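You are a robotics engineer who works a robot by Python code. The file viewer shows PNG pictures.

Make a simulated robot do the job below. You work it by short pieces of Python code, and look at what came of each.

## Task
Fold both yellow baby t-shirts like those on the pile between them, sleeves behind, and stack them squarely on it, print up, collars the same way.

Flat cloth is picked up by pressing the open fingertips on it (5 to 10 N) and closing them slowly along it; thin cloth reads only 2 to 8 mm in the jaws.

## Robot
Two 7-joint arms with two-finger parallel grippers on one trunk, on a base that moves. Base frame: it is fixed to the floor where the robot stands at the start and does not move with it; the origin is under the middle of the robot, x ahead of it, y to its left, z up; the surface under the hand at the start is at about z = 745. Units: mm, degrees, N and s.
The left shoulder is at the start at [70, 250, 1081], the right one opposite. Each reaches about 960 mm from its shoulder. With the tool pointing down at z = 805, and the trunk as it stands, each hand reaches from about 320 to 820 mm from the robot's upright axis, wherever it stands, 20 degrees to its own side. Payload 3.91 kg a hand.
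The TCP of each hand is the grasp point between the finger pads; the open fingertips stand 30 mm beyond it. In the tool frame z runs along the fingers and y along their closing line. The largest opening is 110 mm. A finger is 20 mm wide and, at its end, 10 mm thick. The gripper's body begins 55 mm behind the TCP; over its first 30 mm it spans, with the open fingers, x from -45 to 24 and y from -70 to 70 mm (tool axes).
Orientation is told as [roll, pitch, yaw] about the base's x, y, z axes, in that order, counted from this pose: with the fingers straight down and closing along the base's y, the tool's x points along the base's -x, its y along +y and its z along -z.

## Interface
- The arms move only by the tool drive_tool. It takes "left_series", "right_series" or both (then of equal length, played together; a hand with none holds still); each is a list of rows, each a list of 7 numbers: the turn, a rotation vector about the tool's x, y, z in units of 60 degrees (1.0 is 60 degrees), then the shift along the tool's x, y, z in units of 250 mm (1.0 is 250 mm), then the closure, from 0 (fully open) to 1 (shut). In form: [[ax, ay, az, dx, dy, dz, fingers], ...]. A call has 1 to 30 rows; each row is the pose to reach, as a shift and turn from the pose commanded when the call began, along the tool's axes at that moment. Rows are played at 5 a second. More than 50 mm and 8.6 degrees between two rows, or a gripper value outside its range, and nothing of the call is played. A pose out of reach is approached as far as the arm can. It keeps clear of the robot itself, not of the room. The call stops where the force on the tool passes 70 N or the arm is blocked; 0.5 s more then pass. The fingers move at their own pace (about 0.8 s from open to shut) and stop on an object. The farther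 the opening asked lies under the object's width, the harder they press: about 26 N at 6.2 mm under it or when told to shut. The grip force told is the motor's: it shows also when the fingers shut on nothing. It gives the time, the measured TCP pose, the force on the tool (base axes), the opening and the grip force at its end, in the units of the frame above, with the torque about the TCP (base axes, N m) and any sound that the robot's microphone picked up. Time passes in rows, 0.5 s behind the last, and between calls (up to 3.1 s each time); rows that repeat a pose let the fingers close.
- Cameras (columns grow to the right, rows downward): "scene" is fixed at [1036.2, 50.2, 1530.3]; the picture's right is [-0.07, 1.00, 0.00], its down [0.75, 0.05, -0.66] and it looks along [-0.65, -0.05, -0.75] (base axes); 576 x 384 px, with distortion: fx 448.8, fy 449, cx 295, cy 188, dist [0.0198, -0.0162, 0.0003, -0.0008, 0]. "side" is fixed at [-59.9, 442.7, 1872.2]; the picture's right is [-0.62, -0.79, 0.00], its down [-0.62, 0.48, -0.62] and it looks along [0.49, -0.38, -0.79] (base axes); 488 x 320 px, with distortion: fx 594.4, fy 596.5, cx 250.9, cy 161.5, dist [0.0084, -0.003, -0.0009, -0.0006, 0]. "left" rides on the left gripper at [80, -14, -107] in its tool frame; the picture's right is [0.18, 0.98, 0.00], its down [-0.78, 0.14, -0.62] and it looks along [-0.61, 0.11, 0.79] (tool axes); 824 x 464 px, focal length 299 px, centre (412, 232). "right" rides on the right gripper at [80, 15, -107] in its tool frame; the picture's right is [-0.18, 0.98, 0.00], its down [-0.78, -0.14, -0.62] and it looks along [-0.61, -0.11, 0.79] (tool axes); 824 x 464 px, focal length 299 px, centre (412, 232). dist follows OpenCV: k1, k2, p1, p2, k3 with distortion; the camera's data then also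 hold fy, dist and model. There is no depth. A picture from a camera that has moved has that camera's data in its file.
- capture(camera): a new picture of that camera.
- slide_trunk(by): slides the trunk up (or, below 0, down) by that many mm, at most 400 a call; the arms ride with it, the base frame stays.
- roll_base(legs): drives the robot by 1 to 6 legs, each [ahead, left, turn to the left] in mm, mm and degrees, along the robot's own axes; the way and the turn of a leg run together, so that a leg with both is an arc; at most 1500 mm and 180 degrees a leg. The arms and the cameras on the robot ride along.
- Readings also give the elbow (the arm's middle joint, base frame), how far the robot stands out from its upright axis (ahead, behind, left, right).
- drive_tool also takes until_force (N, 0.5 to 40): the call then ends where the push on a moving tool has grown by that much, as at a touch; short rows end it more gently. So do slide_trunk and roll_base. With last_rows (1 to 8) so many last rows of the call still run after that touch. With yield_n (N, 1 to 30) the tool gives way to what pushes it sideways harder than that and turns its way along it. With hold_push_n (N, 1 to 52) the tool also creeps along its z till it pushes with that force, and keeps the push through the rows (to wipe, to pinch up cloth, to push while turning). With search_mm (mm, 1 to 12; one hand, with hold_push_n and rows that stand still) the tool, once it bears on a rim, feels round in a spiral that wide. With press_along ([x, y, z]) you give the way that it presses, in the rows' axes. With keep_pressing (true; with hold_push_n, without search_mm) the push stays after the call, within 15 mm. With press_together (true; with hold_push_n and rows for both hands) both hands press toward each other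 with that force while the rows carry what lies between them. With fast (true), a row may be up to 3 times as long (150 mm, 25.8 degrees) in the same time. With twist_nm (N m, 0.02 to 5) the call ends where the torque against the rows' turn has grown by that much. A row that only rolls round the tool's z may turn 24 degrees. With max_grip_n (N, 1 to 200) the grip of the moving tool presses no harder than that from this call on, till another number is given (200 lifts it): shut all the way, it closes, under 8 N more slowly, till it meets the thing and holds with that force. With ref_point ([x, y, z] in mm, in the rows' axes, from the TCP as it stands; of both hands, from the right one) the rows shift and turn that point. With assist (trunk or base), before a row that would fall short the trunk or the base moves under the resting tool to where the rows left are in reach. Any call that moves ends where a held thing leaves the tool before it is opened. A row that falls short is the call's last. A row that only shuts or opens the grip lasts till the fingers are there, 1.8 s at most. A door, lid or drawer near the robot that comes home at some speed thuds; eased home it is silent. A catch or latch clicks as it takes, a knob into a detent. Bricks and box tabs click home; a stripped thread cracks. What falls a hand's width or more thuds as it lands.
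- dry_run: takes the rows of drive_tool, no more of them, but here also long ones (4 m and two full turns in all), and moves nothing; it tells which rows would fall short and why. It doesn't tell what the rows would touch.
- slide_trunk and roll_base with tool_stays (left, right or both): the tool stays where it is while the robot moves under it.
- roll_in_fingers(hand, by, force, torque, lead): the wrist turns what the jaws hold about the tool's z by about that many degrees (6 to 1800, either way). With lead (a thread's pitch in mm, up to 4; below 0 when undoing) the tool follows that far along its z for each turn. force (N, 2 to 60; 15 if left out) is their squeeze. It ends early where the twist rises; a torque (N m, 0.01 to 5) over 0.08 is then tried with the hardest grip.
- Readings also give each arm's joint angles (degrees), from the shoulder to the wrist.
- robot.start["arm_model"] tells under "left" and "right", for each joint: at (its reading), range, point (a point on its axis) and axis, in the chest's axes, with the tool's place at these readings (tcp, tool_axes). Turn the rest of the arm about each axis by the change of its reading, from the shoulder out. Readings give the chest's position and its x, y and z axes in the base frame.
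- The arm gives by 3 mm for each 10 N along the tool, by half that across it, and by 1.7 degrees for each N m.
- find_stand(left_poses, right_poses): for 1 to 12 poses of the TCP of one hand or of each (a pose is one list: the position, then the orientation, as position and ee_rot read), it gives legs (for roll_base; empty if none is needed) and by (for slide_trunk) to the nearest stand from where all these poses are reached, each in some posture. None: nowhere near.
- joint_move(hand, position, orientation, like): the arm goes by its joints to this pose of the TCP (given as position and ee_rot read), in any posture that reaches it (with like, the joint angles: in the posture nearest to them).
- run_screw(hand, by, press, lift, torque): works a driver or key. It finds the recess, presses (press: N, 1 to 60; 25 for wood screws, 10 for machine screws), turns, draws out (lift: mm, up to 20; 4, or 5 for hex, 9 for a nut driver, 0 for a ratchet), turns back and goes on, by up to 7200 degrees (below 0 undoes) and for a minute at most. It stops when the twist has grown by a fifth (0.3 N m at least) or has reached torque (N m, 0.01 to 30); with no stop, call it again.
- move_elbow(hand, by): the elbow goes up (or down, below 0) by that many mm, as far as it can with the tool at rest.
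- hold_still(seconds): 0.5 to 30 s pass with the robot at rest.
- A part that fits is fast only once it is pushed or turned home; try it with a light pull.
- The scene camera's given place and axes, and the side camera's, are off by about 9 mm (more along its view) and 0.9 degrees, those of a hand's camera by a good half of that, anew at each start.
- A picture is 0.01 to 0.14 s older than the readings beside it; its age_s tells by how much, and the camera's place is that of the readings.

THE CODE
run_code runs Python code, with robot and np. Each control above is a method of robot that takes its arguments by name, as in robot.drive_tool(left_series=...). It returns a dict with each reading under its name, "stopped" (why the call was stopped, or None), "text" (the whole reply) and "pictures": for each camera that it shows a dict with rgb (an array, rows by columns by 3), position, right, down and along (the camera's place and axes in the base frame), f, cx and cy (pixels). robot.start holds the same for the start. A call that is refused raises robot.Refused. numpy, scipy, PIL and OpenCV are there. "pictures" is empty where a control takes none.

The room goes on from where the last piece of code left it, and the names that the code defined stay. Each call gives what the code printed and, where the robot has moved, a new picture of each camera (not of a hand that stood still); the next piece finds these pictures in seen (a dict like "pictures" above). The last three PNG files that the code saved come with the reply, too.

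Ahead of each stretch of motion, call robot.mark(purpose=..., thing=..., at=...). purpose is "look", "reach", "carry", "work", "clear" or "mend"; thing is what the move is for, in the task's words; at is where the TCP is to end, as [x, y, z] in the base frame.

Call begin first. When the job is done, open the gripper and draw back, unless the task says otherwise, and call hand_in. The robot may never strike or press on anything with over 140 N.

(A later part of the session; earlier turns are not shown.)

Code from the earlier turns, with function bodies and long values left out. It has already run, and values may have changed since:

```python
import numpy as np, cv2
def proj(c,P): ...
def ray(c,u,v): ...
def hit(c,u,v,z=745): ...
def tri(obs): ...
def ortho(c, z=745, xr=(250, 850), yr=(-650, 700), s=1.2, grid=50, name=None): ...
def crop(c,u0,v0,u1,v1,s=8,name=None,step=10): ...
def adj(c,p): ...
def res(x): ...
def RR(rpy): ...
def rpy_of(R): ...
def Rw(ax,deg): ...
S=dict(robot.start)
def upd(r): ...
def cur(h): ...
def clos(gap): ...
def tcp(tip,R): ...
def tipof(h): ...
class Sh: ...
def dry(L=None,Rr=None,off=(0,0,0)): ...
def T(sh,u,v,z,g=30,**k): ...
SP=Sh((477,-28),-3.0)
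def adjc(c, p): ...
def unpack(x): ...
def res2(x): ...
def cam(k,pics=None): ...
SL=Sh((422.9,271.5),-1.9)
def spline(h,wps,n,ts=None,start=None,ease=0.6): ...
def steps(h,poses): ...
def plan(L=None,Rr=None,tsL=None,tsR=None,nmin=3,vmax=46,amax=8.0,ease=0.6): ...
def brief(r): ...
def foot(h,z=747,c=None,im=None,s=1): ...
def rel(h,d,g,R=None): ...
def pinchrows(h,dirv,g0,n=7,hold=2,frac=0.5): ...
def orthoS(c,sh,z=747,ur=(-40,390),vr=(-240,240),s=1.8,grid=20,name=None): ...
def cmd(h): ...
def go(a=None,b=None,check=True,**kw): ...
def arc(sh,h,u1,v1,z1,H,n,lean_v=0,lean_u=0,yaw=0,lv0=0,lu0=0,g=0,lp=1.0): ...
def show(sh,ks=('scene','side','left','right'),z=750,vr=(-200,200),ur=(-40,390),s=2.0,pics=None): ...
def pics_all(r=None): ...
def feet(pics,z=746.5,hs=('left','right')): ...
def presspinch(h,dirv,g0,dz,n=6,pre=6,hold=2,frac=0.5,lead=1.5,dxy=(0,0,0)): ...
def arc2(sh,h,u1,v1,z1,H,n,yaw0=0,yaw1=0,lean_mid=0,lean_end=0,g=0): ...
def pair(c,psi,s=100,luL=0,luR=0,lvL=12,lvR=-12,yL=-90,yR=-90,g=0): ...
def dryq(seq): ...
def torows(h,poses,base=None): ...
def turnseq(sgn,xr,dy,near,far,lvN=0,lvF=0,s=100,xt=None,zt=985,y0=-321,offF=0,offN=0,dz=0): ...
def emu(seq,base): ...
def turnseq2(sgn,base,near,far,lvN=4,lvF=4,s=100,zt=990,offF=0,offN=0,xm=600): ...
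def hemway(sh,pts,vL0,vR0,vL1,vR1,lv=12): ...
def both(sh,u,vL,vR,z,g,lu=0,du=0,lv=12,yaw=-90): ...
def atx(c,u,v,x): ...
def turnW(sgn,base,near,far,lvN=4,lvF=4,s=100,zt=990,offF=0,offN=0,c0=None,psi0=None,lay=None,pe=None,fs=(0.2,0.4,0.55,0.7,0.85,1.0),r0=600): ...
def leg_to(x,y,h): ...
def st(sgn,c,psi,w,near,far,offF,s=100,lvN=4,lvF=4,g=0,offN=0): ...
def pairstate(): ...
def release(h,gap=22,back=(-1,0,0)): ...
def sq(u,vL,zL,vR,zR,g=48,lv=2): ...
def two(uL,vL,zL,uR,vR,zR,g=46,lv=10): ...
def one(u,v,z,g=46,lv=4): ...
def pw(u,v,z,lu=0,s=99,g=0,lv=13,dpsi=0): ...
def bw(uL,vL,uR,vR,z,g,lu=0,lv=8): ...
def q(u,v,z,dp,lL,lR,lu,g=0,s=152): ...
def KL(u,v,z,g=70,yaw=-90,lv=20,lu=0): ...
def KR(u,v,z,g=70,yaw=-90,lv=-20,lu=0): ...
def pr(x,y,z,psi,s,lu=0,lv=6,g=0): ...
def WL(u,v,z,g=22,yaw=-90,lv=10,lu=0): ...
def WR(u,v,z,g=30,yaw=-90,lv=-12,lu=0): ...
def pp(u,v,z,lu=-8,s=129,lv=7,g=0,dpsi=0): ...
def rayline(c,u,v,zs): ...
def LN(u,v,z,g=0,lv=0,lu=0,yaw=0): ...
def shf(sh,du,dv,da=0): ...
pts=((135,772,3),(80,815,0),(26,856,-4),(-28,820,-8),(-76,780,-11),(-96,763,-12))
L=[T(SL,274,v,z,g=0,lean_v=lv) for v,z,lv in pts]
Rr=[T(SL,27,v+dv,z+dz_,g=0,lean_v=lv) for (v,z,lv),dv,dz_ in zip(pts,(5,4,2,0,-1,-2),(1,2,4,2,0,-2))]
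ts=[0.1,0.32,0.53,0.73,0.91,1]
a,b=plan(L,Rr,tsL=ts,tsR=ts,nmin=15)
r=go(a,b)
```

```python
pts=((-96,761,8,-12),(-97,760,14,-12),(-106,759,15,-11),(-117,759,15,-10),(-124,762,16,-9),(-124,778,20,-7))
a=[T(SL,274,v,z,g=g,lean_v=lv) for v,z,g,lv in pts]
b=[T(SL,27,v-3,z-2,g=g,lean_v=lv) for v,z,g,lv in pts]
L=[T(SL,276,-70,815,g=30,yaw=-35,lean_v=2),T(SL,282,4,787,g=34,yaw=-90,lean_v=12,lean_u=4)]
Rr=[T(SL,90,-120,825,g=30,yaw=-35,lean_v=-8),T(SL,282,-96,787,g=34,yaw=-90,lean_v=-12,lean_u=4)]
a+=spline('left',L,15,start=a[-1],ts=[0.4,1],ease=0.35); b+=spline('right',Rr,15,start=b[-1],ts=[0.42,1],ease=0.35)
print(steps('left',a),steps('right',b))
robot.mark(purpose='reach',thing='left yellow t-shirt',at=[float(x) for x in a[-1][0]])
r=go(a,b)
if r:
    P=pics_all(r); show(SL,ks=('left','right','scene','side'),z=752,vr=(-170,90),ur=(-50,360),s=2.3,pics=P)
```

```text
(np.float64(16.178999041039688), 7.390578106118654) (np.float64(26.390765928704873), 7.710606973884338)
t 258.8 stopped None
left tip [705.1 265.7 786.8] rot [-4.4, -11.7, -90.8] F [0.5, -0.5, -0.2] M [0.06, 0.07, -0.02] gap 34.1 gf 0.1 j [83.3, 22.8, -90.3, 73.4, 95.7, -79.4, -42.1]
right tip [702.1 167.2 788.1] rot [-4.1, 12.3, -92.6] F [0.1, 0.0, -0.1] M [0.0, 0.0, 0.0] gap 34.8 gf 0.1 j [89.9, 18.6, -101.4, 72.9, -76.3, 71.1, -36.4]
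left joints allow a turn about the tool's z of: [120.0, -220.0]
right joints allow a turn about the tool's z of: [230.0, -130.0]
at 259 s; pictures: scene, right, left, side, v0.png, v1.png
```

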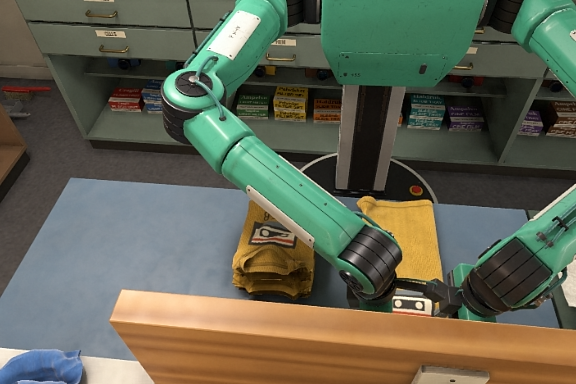

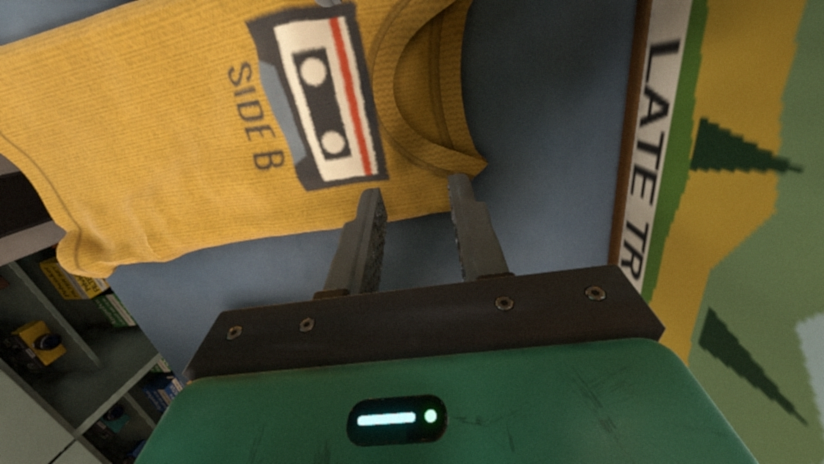

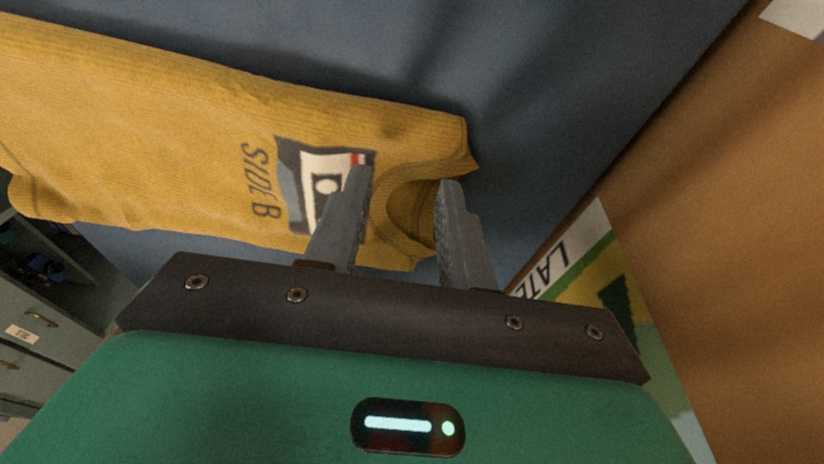

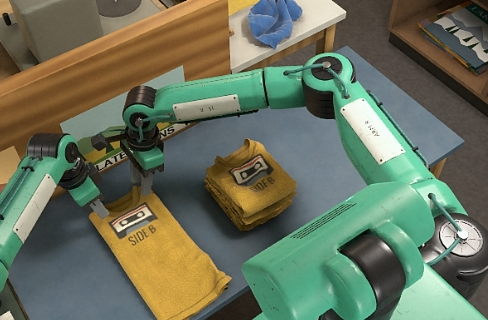

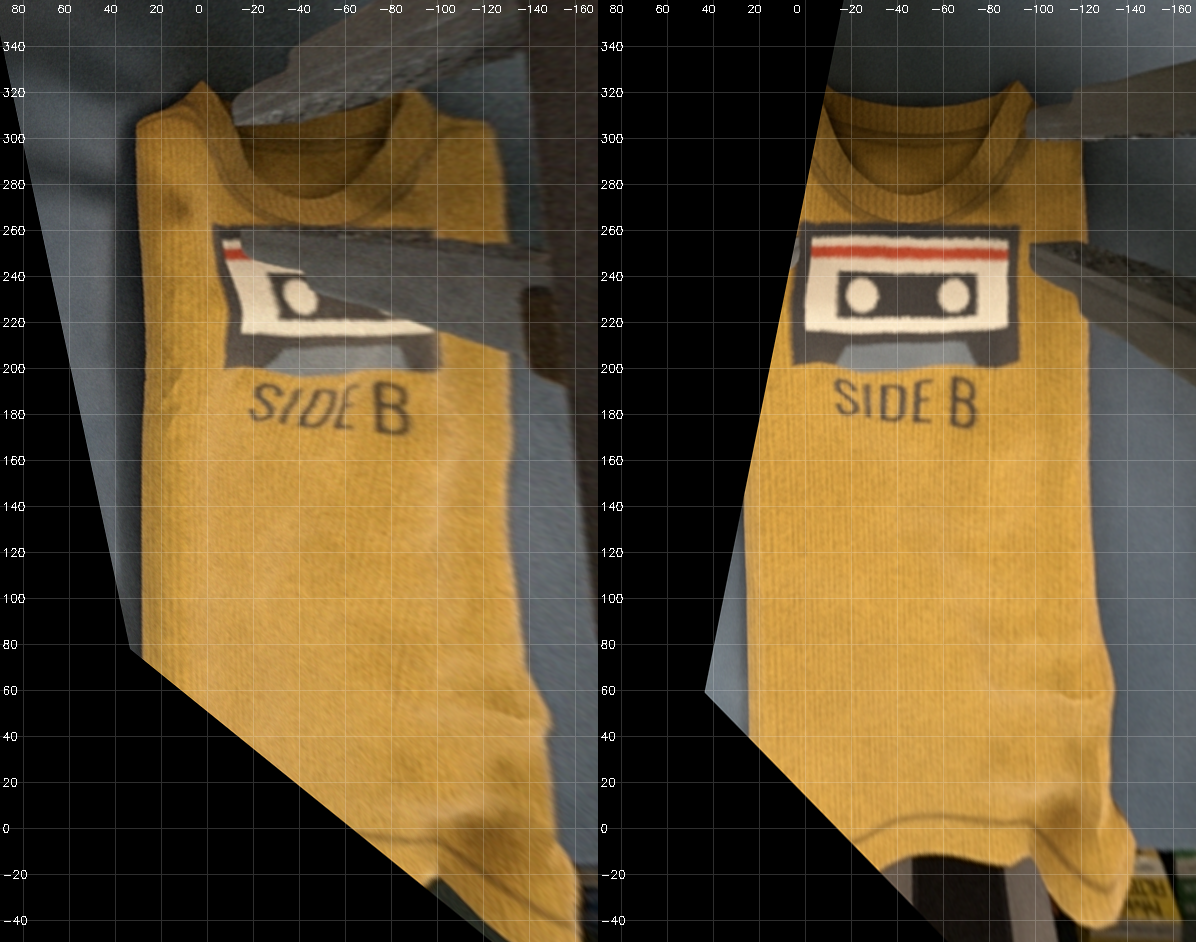

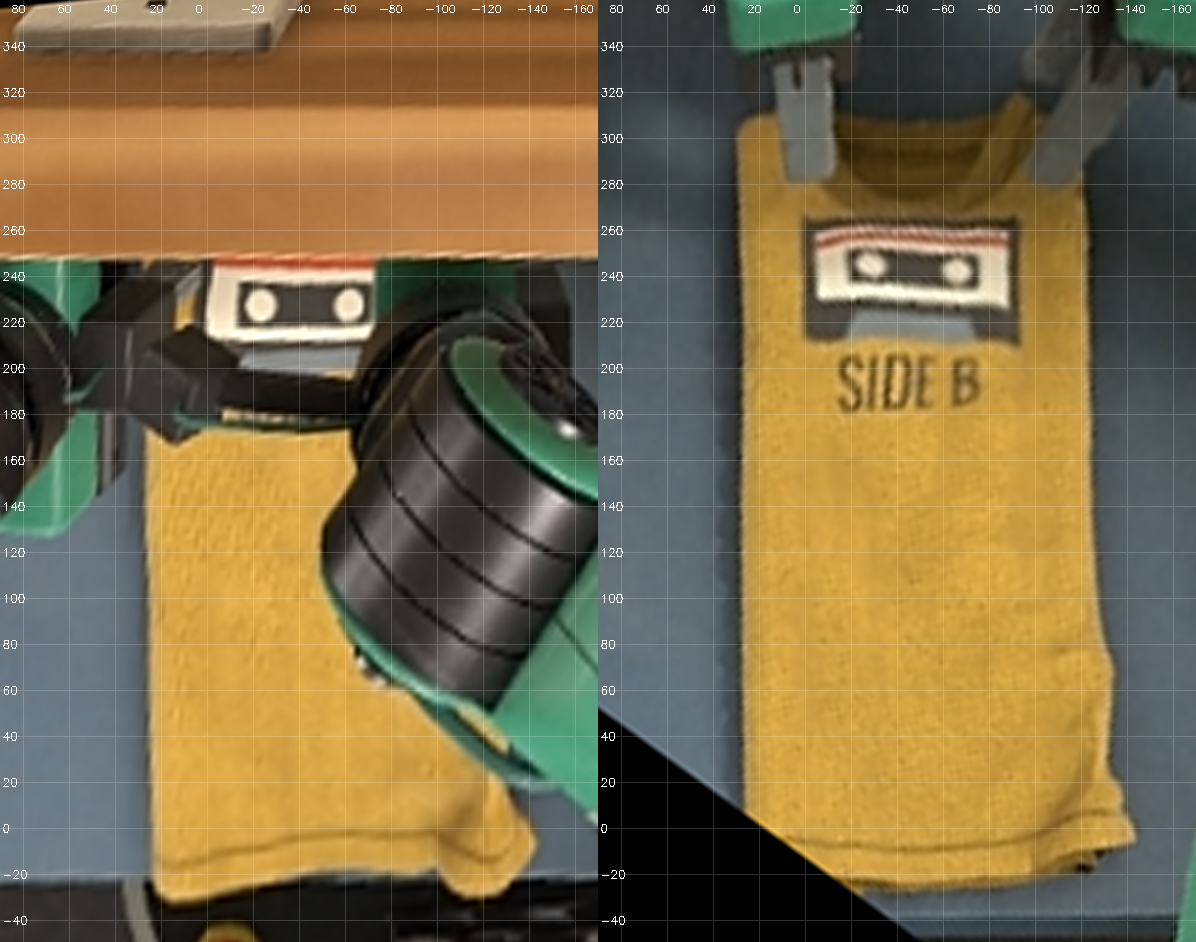

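```python
a,b=plan([T(SL,279.5,9,766,g=34,yaw=-90,lean_v=10,lean_u=2.3)],[T(SL,279.5,-100,766,g=34,yaw=-90,lean_v=-10,lean_u=2.3)],nmin=2)
r=go(a,b)
a=presspinch('left',-SL.u,34,766-750.5,n=7,pre=5); b=presspinch('right',-SL.u,34.5,766-751.5,n=7,pre=5)
r=go(a,b,check=False,hold_push_n=8)
P=pics_all(r); print(SL.inv(tipof('left')),SL.inv(tipof('right')),pairstate())
```

```text
t 259.6 stopped None
left tip [702.6 271.8 766.1] rot [-2.3, -10.0, -91.7] F [0.5, -0.2, 0.2] M [0.03, 0.07, -0.02] gap 34.1 gf 0.0 j [82.2, 23.5, -91.6, 75.3, 92.3, -77.4, -41.3]
right tip [699.3 162.1 765.8] rot [-2.1, 10.1, -92.3] F [0.1, 0.0, 0.0] M [-0.02, 0.01, 0.0] gap 34.8 gf 0.0 j [89.2, 18.5, -103.4, 74.4, -79.7, 69.2, -34.4]
left joints allow a turn about the tool's z of: [130.0, -210.0]
right joints allow a turn about the tool's z of: [210.0, -130.0]
t 267.3 stopped None
left tip [687.3 270.2 747.8] rot [-1.9, -10.2, -91.8] F [2.3, -1.4, 8.1] M [0.01, -0.02, -0.03] gap 2.6 gf 7.5 j [80.3, 24.6, -91.7, 78.1, 90.3, -75.8, -39.5]
right tip [684.  164.4 748.1] rot [-2.1, 10.2, -92.3] F [2.5, 0.9, 8.0] M [0.05, -0.01, 0.0] gap 6.8 gf 12.2 j [87.9, 19.2, -104.0, 76.8, -81.3, 67.4, -32.4]
left joints allow a turn about the tool's z of: [130.0, -210.0]
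right joints allow a turn about the tool's z of: [210.0, -140.0]
[264.33596984   7.49246687 747.79036461] [264.52037749 -98.33502806 748.09396152] (array([685.67684461, 217.33652803, 747.94216307]), np.float64(-1.8001604508504983), np.float64(105.82809107502672))
at 267 s; pictures: scene, right, left, side
```

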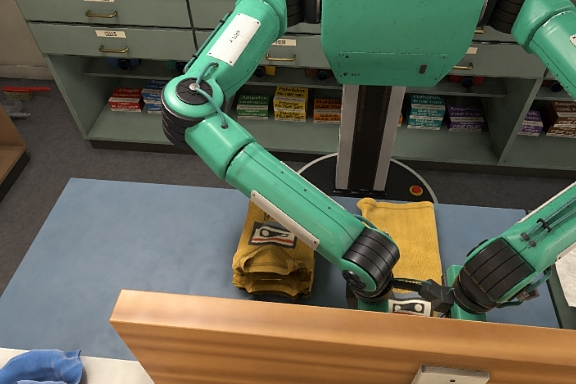

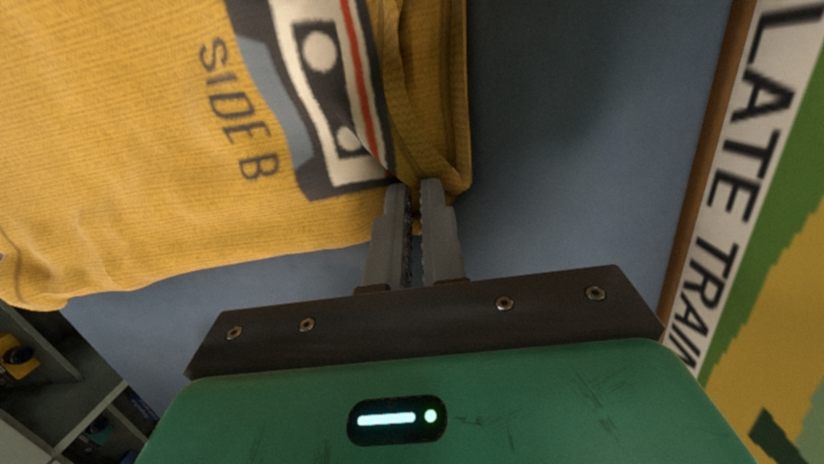

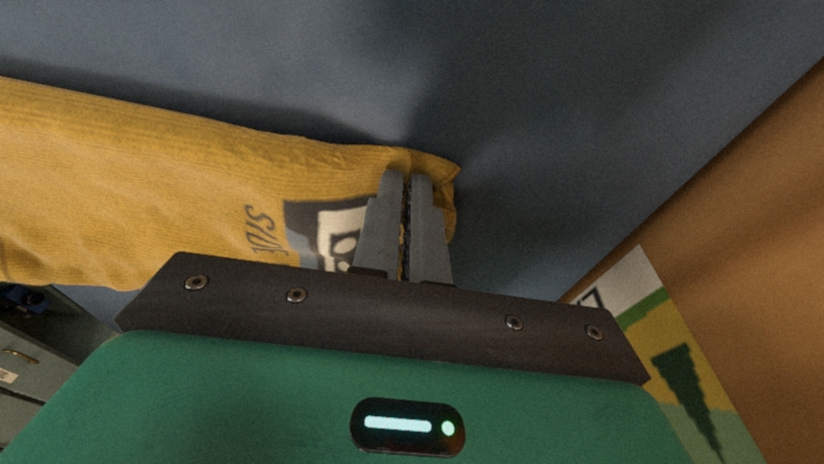

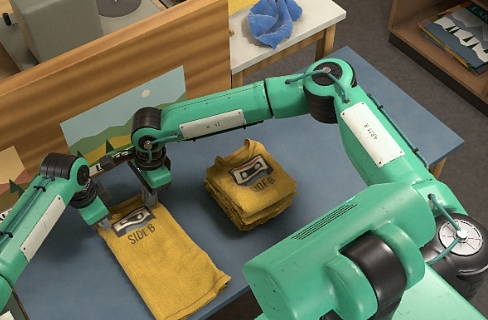

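```python
robot.mark(purpose='mend',thing='left yellow t-shirt',at=[float(x) for x in T(SL,272,9,748,yaw=-90,lean_v=10)[0]])
a=[rel('left',SL.u*(g-3)/2+np.array([0,0,z]),g) for g,z in ((10,0),(18,0),(26,0),(34,0),(37,0.5),(37,9))]
a+=[T(SL,273,10,760,g=37,yaw=-90,lean_v=7,lean_u=0.5)]
r=go(a,None)
P=pics_all(r); show(SL,ks=('left','side'),z=752,vr=(-130,70),ur=(160,350),s=3.6,pics=P)
```

```text
t 269.3 stopped None
left tip [695.1 273.4 757.7] rot [-0.7, -7.1, -91.8] F [0.6, -0.2, -0.3] M [0.02, 0.09, -0.02] gap 37.1 gf 0.1 j [81.8, 23.6, -92.1, 77.7, 88.5, -77.8, -38.2]
right tip [684.  164.5 748.1] rot [-2.2, 10.2, -92.3] F [1.6, 0.3, 8.2] M [0.07, 0.0, 0.0] gap 6.6 gf 11.7 j [87.9, 19.2, -104.0, 76.9, -81.3, 67.5, -32.4]
left joints allow a turn about the tool's z of: [130.0, -210.0]
at 269 s; pictures: scene, left, side, v0.png
```

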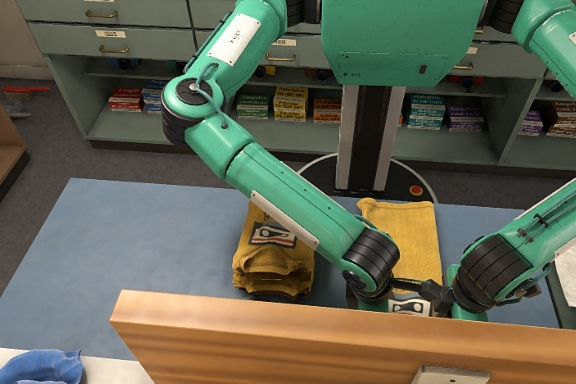

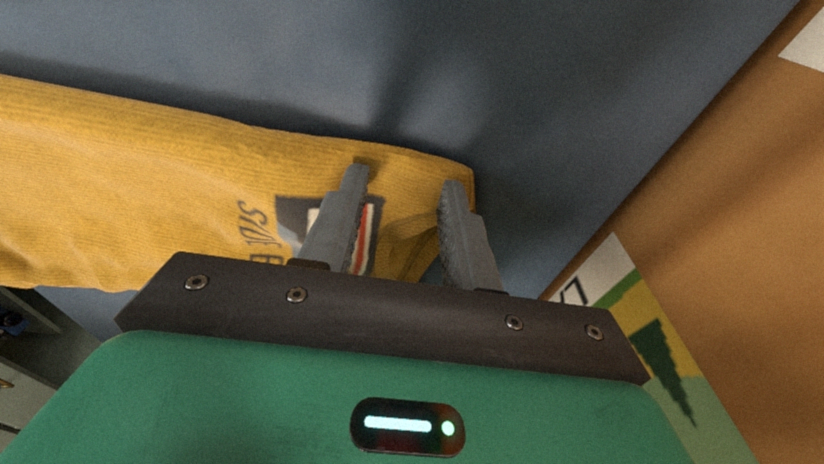

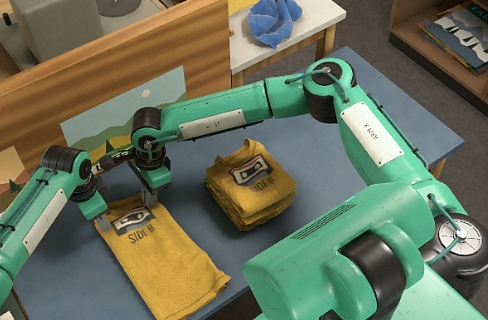

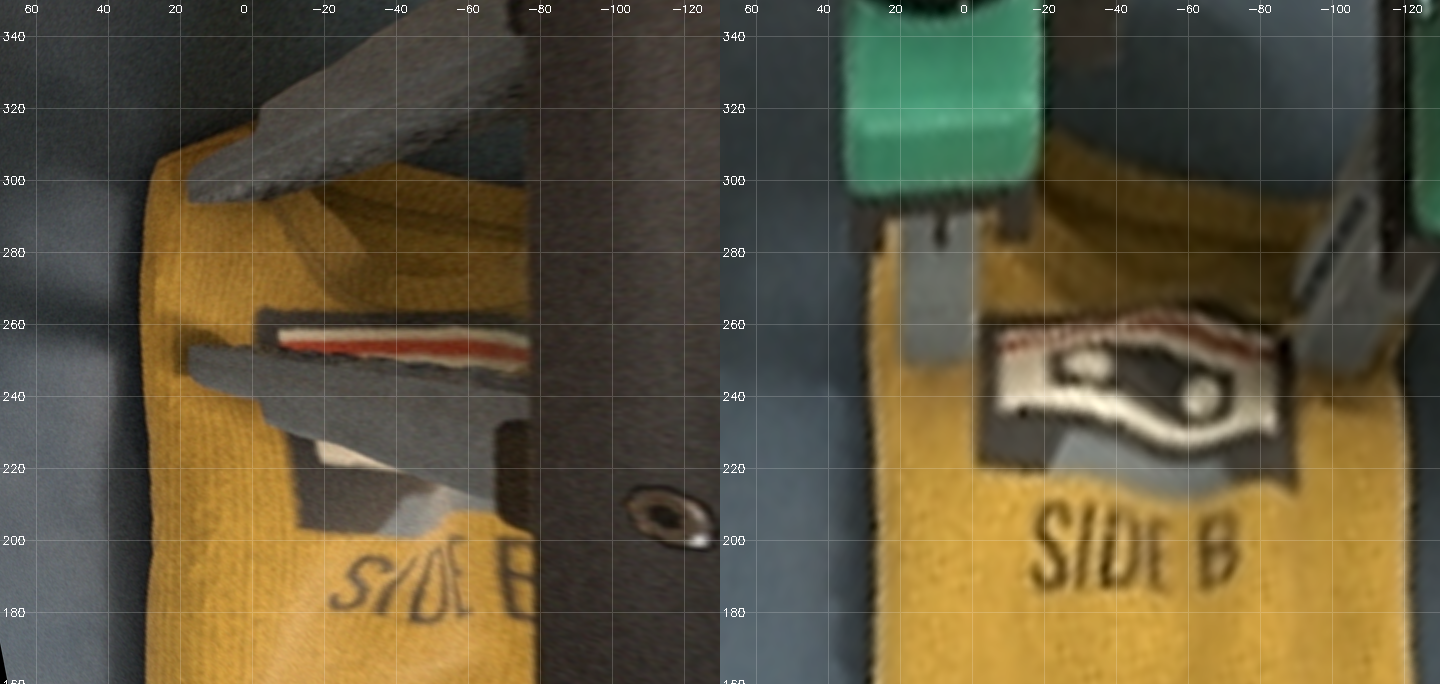

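```python
M0=np.array(S['left_moment']);F0=np.array(S['left_contact_force'])
a=[T(SL,276,12,z,g=37,yaw=-90,lean_v=6,lean_u=1.5) for z in (753,750,750,750,750,750)]
r=go(a,None,check=False,hold_push_n=9)
dM=np.array(S['left_moment'])-M0; dF=np.array(S['left_contact_force'])-F0
print(dM,dF,'load centre x from TCP mm',-(dM[1]+0.030*dF[0])/dF[2]*1000)
```

```text
t 270.7 stopped None
left tip [699.2 273.1 746.8] rot [-1.3, -5.8, -91.7] F [-1.2, 1.1, 9.7] M [0.11, -0.01, 0.01] gap 37.1 gf 0.1 j [81.1, 22.1, -92.6, 75.1, 88.0, -78.3, -39.0]
right tip [683.5 164.5 748. ] rot [-2.2, 10.2, -92.3] F [1.8, -0.7, 9.7] M [0.01, 0.01, 0.0] gap 6.6 gf 11.7 j [87.8, 19.1, -104.0, 76.7, -81.3, 67.5, -32.4]
left joints allow a turn about the tool's z of: [130.0, -210.0]
[ 0.09 -0.1   0.03] [-1.8  1.3 10. ] load centre x from TCP mm 15.399999999999997
at 271 s; pictures: scene, left, side
```

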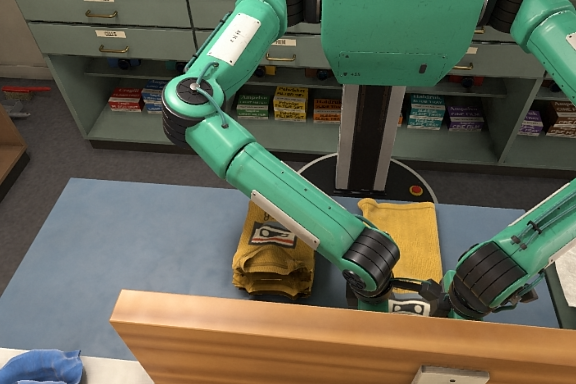

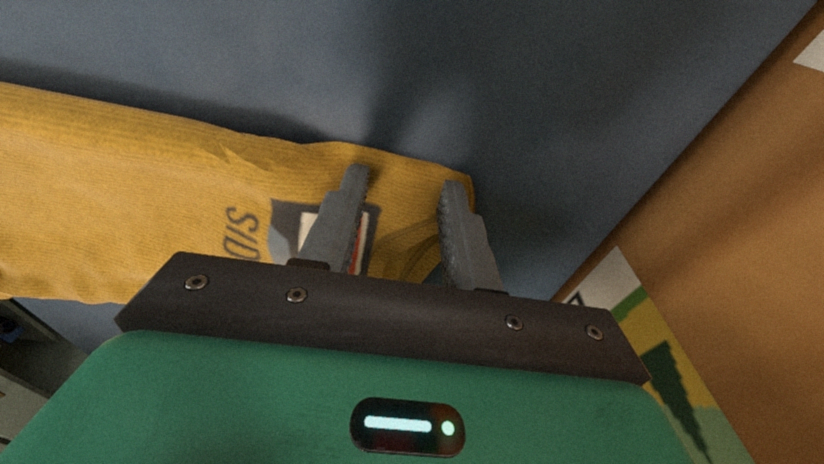

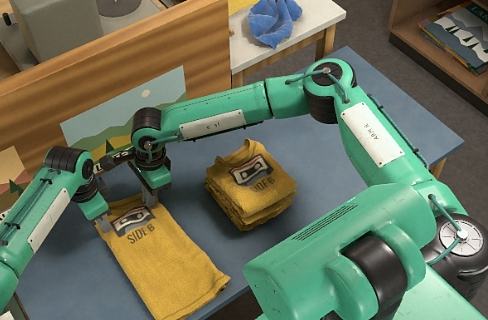

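```python
p0,R0_=cur('left'); Rn=SL.R(yaw=-90,lean_v=6,lean_u=-0.1); tip0=tipof('left')-np.array([0,0,2.5])
g0=37; a=[(tcp(tip0,Rn),Rn,g0)]*2
for i in range(1,9):
    g=g0*(1-i/8); a.append((tcp(tip0-SL.u*min(0.42*(g0-g)+1,0.42*(g0-3)),Rn),Rn,g))
a+=[a[-1]]*2
r=go(a,None,check=False,hold_push_n=9)
P=pics_all(r); print(SL.inv(tipof('left')),SL.inv(tipof('right')),pairstate())
```

```text
t 278.1 stopped None
left tip [686.7 274.1 746.7] rot [0.2, -5.9, -91.8] F [2.5, 0.0, 9.0] M [0.06, -0.02, 0.0] gap 2.7 gf 6.3 j [80.9, 24.0, -92.7, 79.7, 86.1, -77.3, -36.2]
right tip [683.5 164.5 748.1] rot [-2.2, 10.1, -92.3] F [1.3, -0.6, 9.8] M [-0.01, 0.0, 0.0] gap 6.6 gf 11.7 j [87.8, 19.1, -104.0, 76.8, -81.3, 67.5, -32.4]
left joints allow a turn about the tool's z of: [130.0, -210.0]
[263.576084    11.35963244 746.65909729] [263.96465314 -98.30314437 748.08667443] (array([685.08403801, 219.30679049, 747.37288586]), np.float64(-1.6969841775597543), np.float64(109.67275678315679))
at 278 s; pictures: scene, left, side
```

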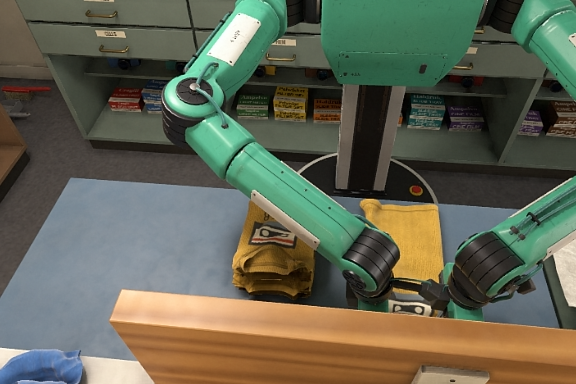

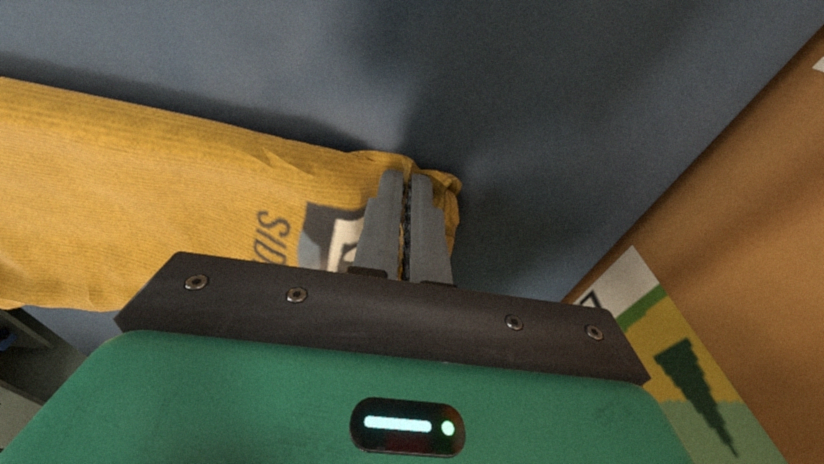

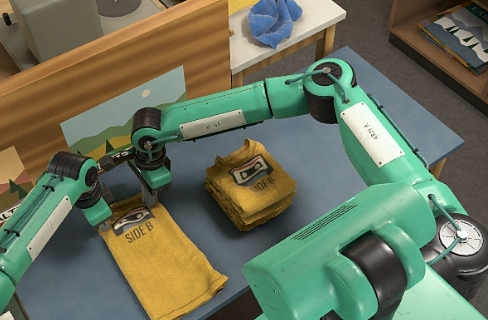

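```python
robot.mark(purpose='mend',thing='left yellow t-shirt',at=[float(x) for x in T(SL,272,15,747,yaw=-90,lean_v=6)[0]])
a=[rel('left',SL.u*(g-3)*0.42+np.array([0,0,z]),g) for g,z in ((10,0),(18,0),(26,0),(35,0),(40,1),(43,10))]
a+=[T(SL,288,14,764,g=43,yaw=-90,lean_v=6,lean_u=2.5),T(SL,292,15,762,g=43,yaw=-90,lean_v=6,lean_u=3.3)]
r=go(a,None)
P=pics_all(r); show(SL,ks=('left','side'),z=750,vr=(-130,70),ur=(160,350),s=3.6,pics=P)
```

```text
t 280.8 stopped None
left tip [714.4 277.7 758.7] rot [-3.5, -6.2, -91.7] F [0.1, -0.3, -0.2] M [0.02, 0.03, -0.01] gap 42.6 gf 0.1 j [81.4, 20.7, -90.7, 70.1, 90.3, -81.4, -43.2]
right tip [683.6 164.5 748. ] rot [-2.2, 10.1, -92.3] F [0.7, -0.9, 10.3] M [0.0, 0.01, 0.0] gap 6.6 gf 11.9 j [87.9, 19.1, -104.0, 76.9, -81.3, 67.5, -32.3]
left joints allow a turn about the tool's z of: [120.0, -210.0]
at 281 s; pictures: scene, left, side, v0.png
```

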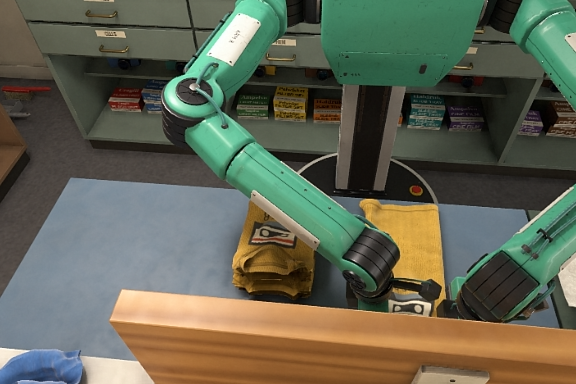

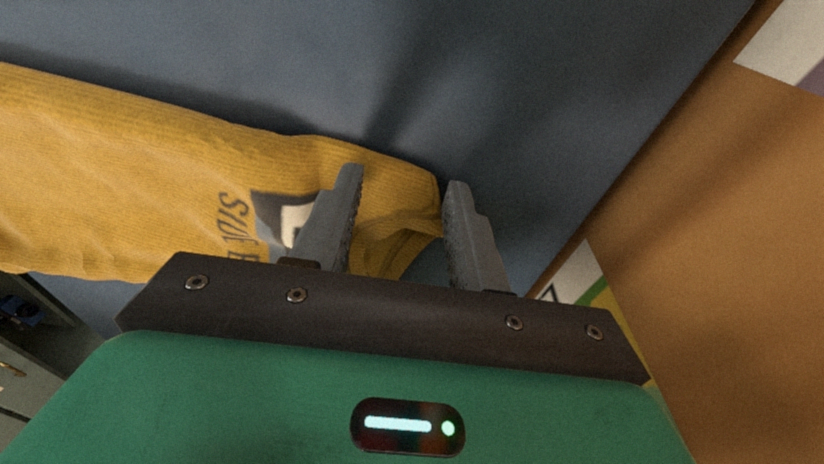

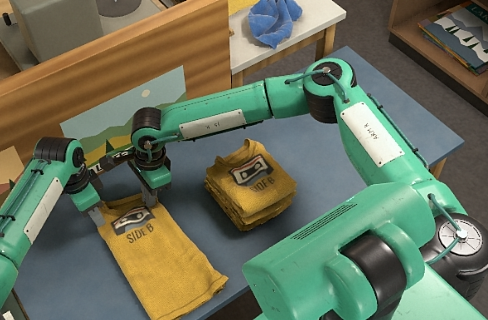

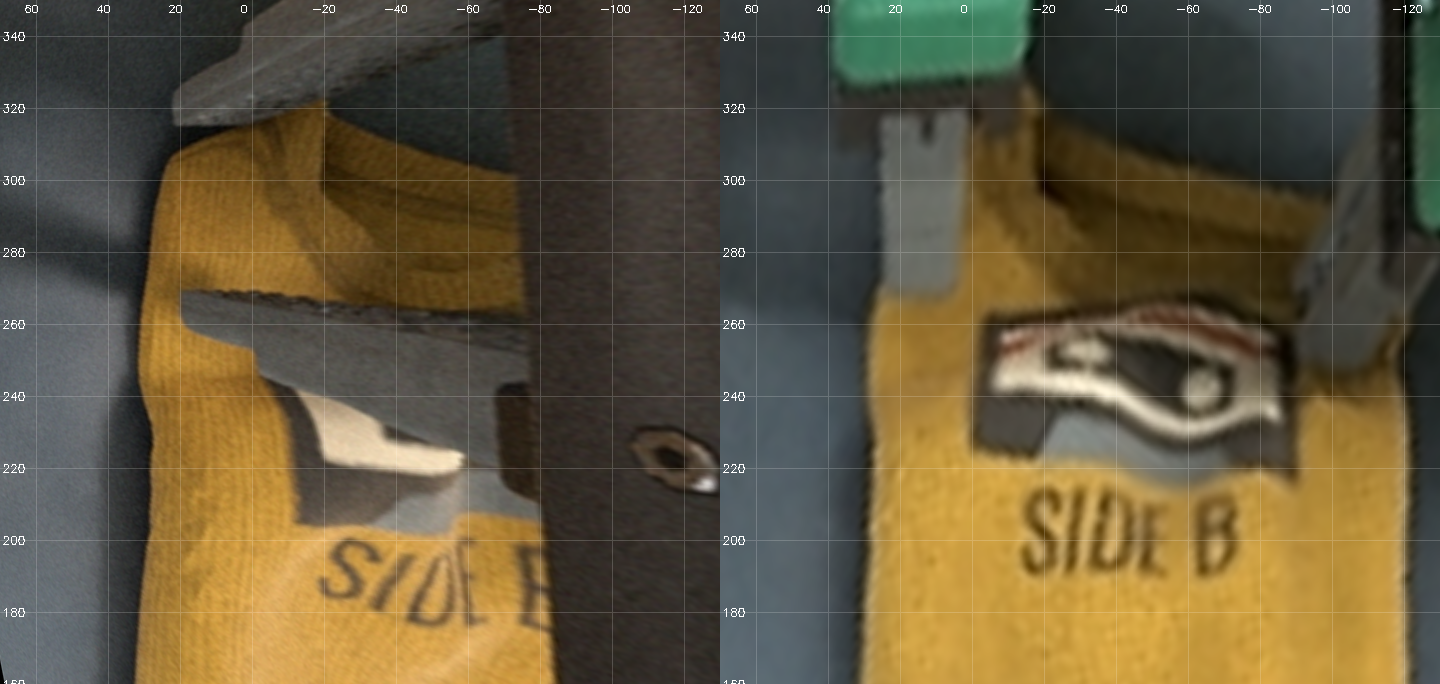

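```python
g0=42.6; a=[]
for z in (753,749,748,748,748): a.append(T(SL,292,14.5,z,g=g0,yaw=-90,lean_v=5,lean_u=3.6))
for i in range(1,9):
    g=g0*(1-i/8); d=min(0.5*(g0-g)+1.5,0.5*(g0-4))
    a.append(T(SL,292-d,14.5,748,g=g,yaw=-90,lean_v=5,lean_u=3.6+3.6*min(1,(i/6.)**1.5)))
a+=[a[-1]]*2
r=go(a,None,check=False,hold_push_n=8)
P=pics_all(r); print(SL.inv(tipof('left')),SL.inv(tipof('right')),pairstate())
```

```text
t 288.7 stopped None
left tip [696.4 276.2 745.5] rot [-7.1, -4.7, -91.4] F [2.3, -0.6, 7.8] M [-0.03, 0.02, -0.01] gap 6.9 gf 12.5 j [80.1, 20.0, -90.8, 70.0, 91.0, -84.0, -42.3]
right tip [683.5 164.6 748. ] rot [-2.2, 10.2, -92.3] F [1.0, -0.4, 9.7] M [0.01, 0.02, 0.01] gap 6.6 gf 11.5 j [87.8, 19.1, -104.0, 76.8, -81.3, 67.5, -32.4]
left joints allow a turn about the tool's z of: [120.0, -210.0]
[273.22884221  13.71851101 745.53014672] [263.9650127  -98.25164319 747.99589479] (array([689.94790161, 220.35129235, 746.76302076]), np.float64(-6.629583690523658), np.float64(112.37977523417442))
at 289 s; pictures: scene, left, side
```

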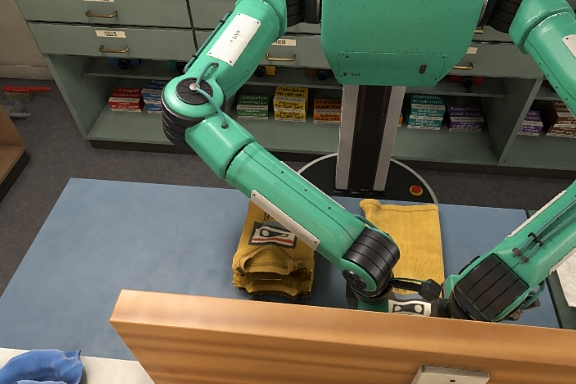

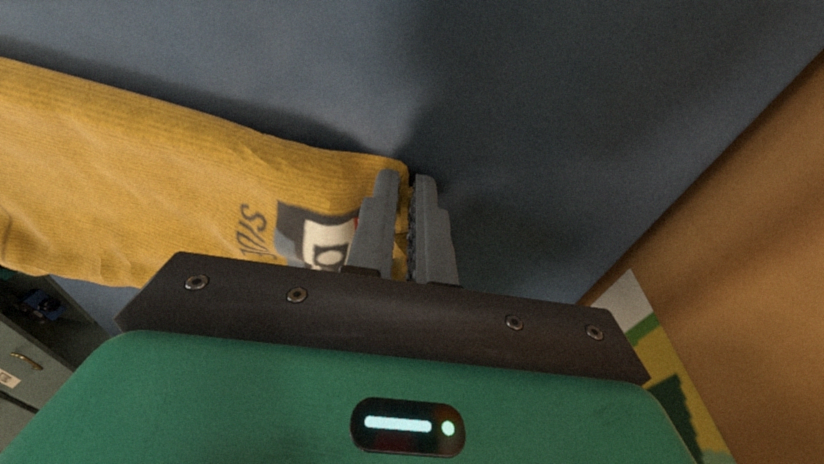

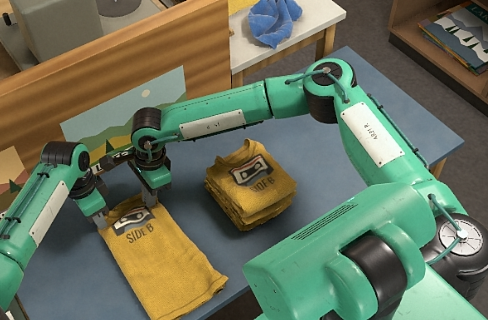

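```python
S['left_finger_gap']=S['right_finger_gap']=0
def hp(sh,u,v,z,lu=0,du=0,dz=7.5,s=112,lv=9,g=0,dl=0):
    return T(sh,u+du/2,v+s/2,z+dz/2,g=g,yaw=-90,lean_v=lv,lean_u=lu+dl),T(sh,u-du/2,v-s/2,z-dz/2,g=g,yaw=-90,lean_v=-lv,lean_u=lu)
W=[hp(SL,264,-42,762,2,du=7,dz=1,dl=4),hp(SL,225,-42,802,-3,du=2,dz=6,dl=2),hp(SL,160,-42,862,-8)]
a,b=plan([w[0] for w in W],[w[1] for w in W],nmin=10,ease=0.7)
robot.mark(purpose='carry',thing='left yellow t-shirt',at=[float(x) for x in a[-1][0]])
r=go(a,b)
if r:
    P=pics_all(r); crop(P['scene'],320,150,500,320,s=5,name='a.png',step=20)
```

```text
t 291.2 stopped None
left tip [583.1 280.7 865. ] rot [7.8, -8.9, -92.9] F [-0.1, -0.2, -0.5] M [0.0, 0.0, -0.01] gap 6.5 gf 12.3 j [87.5, 36.2, -86.8, 110.3, 84.0, -81.4, -18.2]
right tip [579.5 167.9 856.7] rot [7.9, 8.5, -90.8] F [0.0, 0.0, -0.5] M [0.04, 0.01, 0.02] gap 6.2 gf 11.4 j [101.1, 26.7, -104.2, 107.6, -90.1, 68.7, -7.5]
left joints allow a turn about the tool's z of: [150.0, -190.0]
right joints allow a turn about the tool's z of: [180.0, -160.0]
at 291 s; pictures: scene, right, left, side, a.png
```

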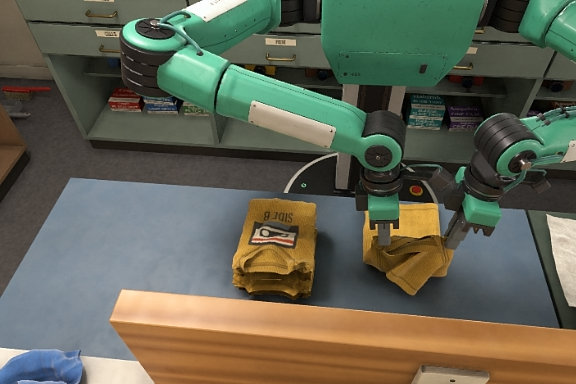

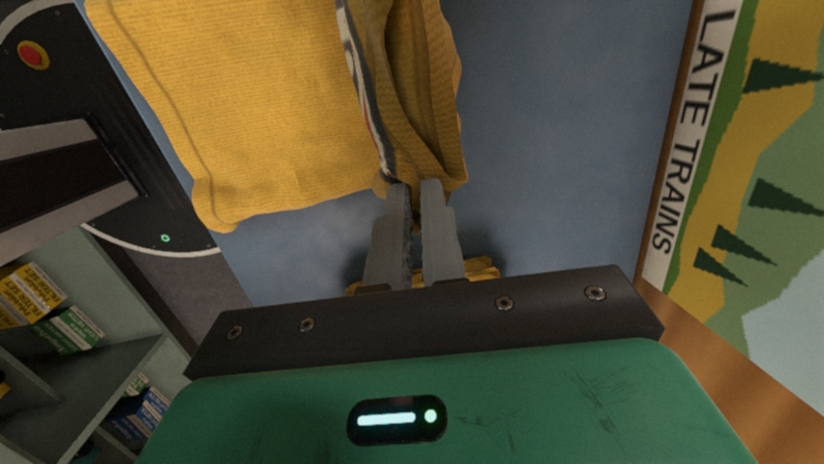

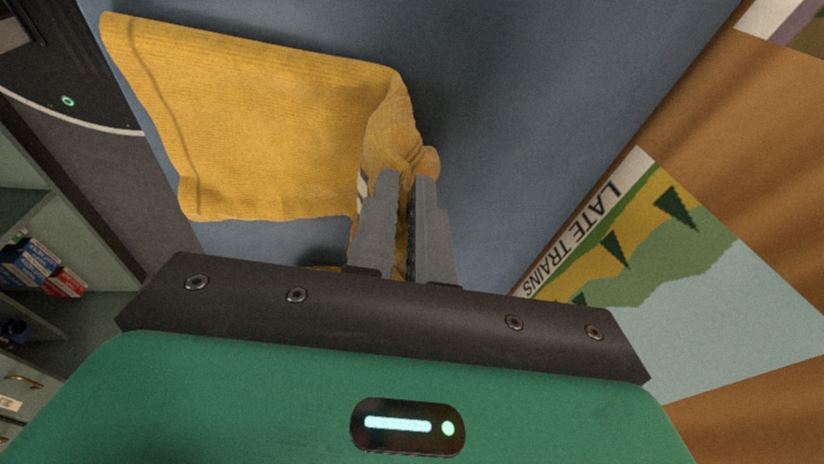

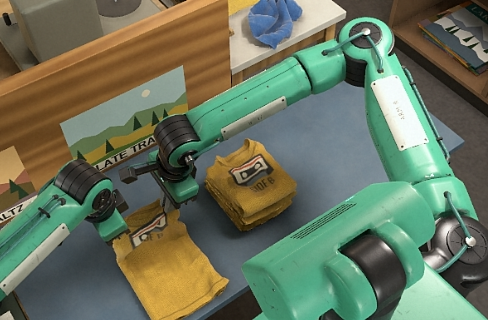

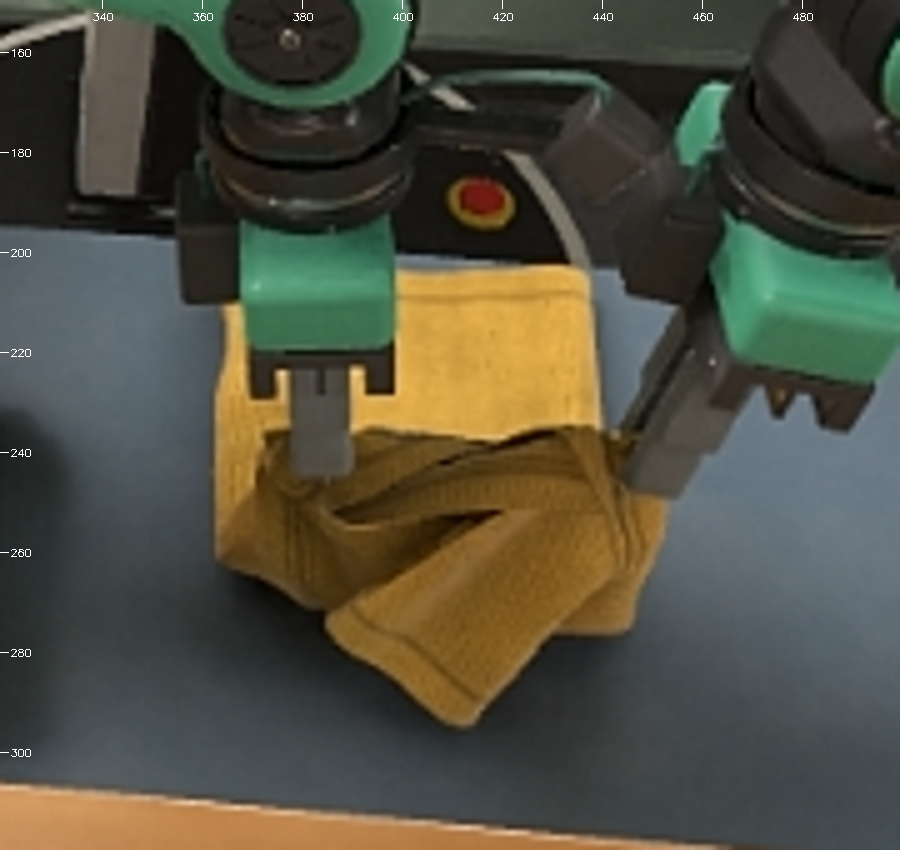

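```python
S['left_finger_gap']=S['right_finger_gap']=0
W=[hp(SL,115,-42,930,-10),hp(SL,95,-46,1030,-12),hp(SL,120,-90,1120,-13),hp(SP,135,110,1158,-14),hp(SP,150,1,1152,-14)]
a,b=plan([w[0] for w in W],[w[1] for w in W],nmin=26,ease=0.85)
robot.mark(purpose='carry',thing='left yellow t-shirt',at=[float(x) for x in a[-1][0]])
r=go(a,b)
if r:
    P=pics_all(r); crop(P['scene'],180,60,380,320,s=4,name='a.png',step=20); crop(P['side'],150,0,350,250,s=4,name='b.png',step=20)
```

```text
t 297.8 stopped None
left tip [ 628.8   21.1 1155.6] rot [14.2, -8.8, -95.4] F [0.0, -0.1, -0.4] M [-0.02, 0.01, -0.01] gap 6.4 gf 11.8 j [113.7, -5.2, -77.8, 63.2, 97.3, -95.1, -22.7]
right tip [ 621.9  -91.9 1147.9] rot [14.3, 8.9, -90.6] F [0.4, 0.0, -0.5] M [0.03, 0.06, 0.03] gap 6.2 gf 10.8 j [121.0, 52.5, -89.9, 95.5, -72.8, 96.0, -42.0]
left joints allow a turn about the tool's z of: [140.0, -200.0]
right joints allow a turn about the tool's z of: [220.0, -130.0]
at 299 s; pictures: scene, right, left, side, a.png, b.png
```

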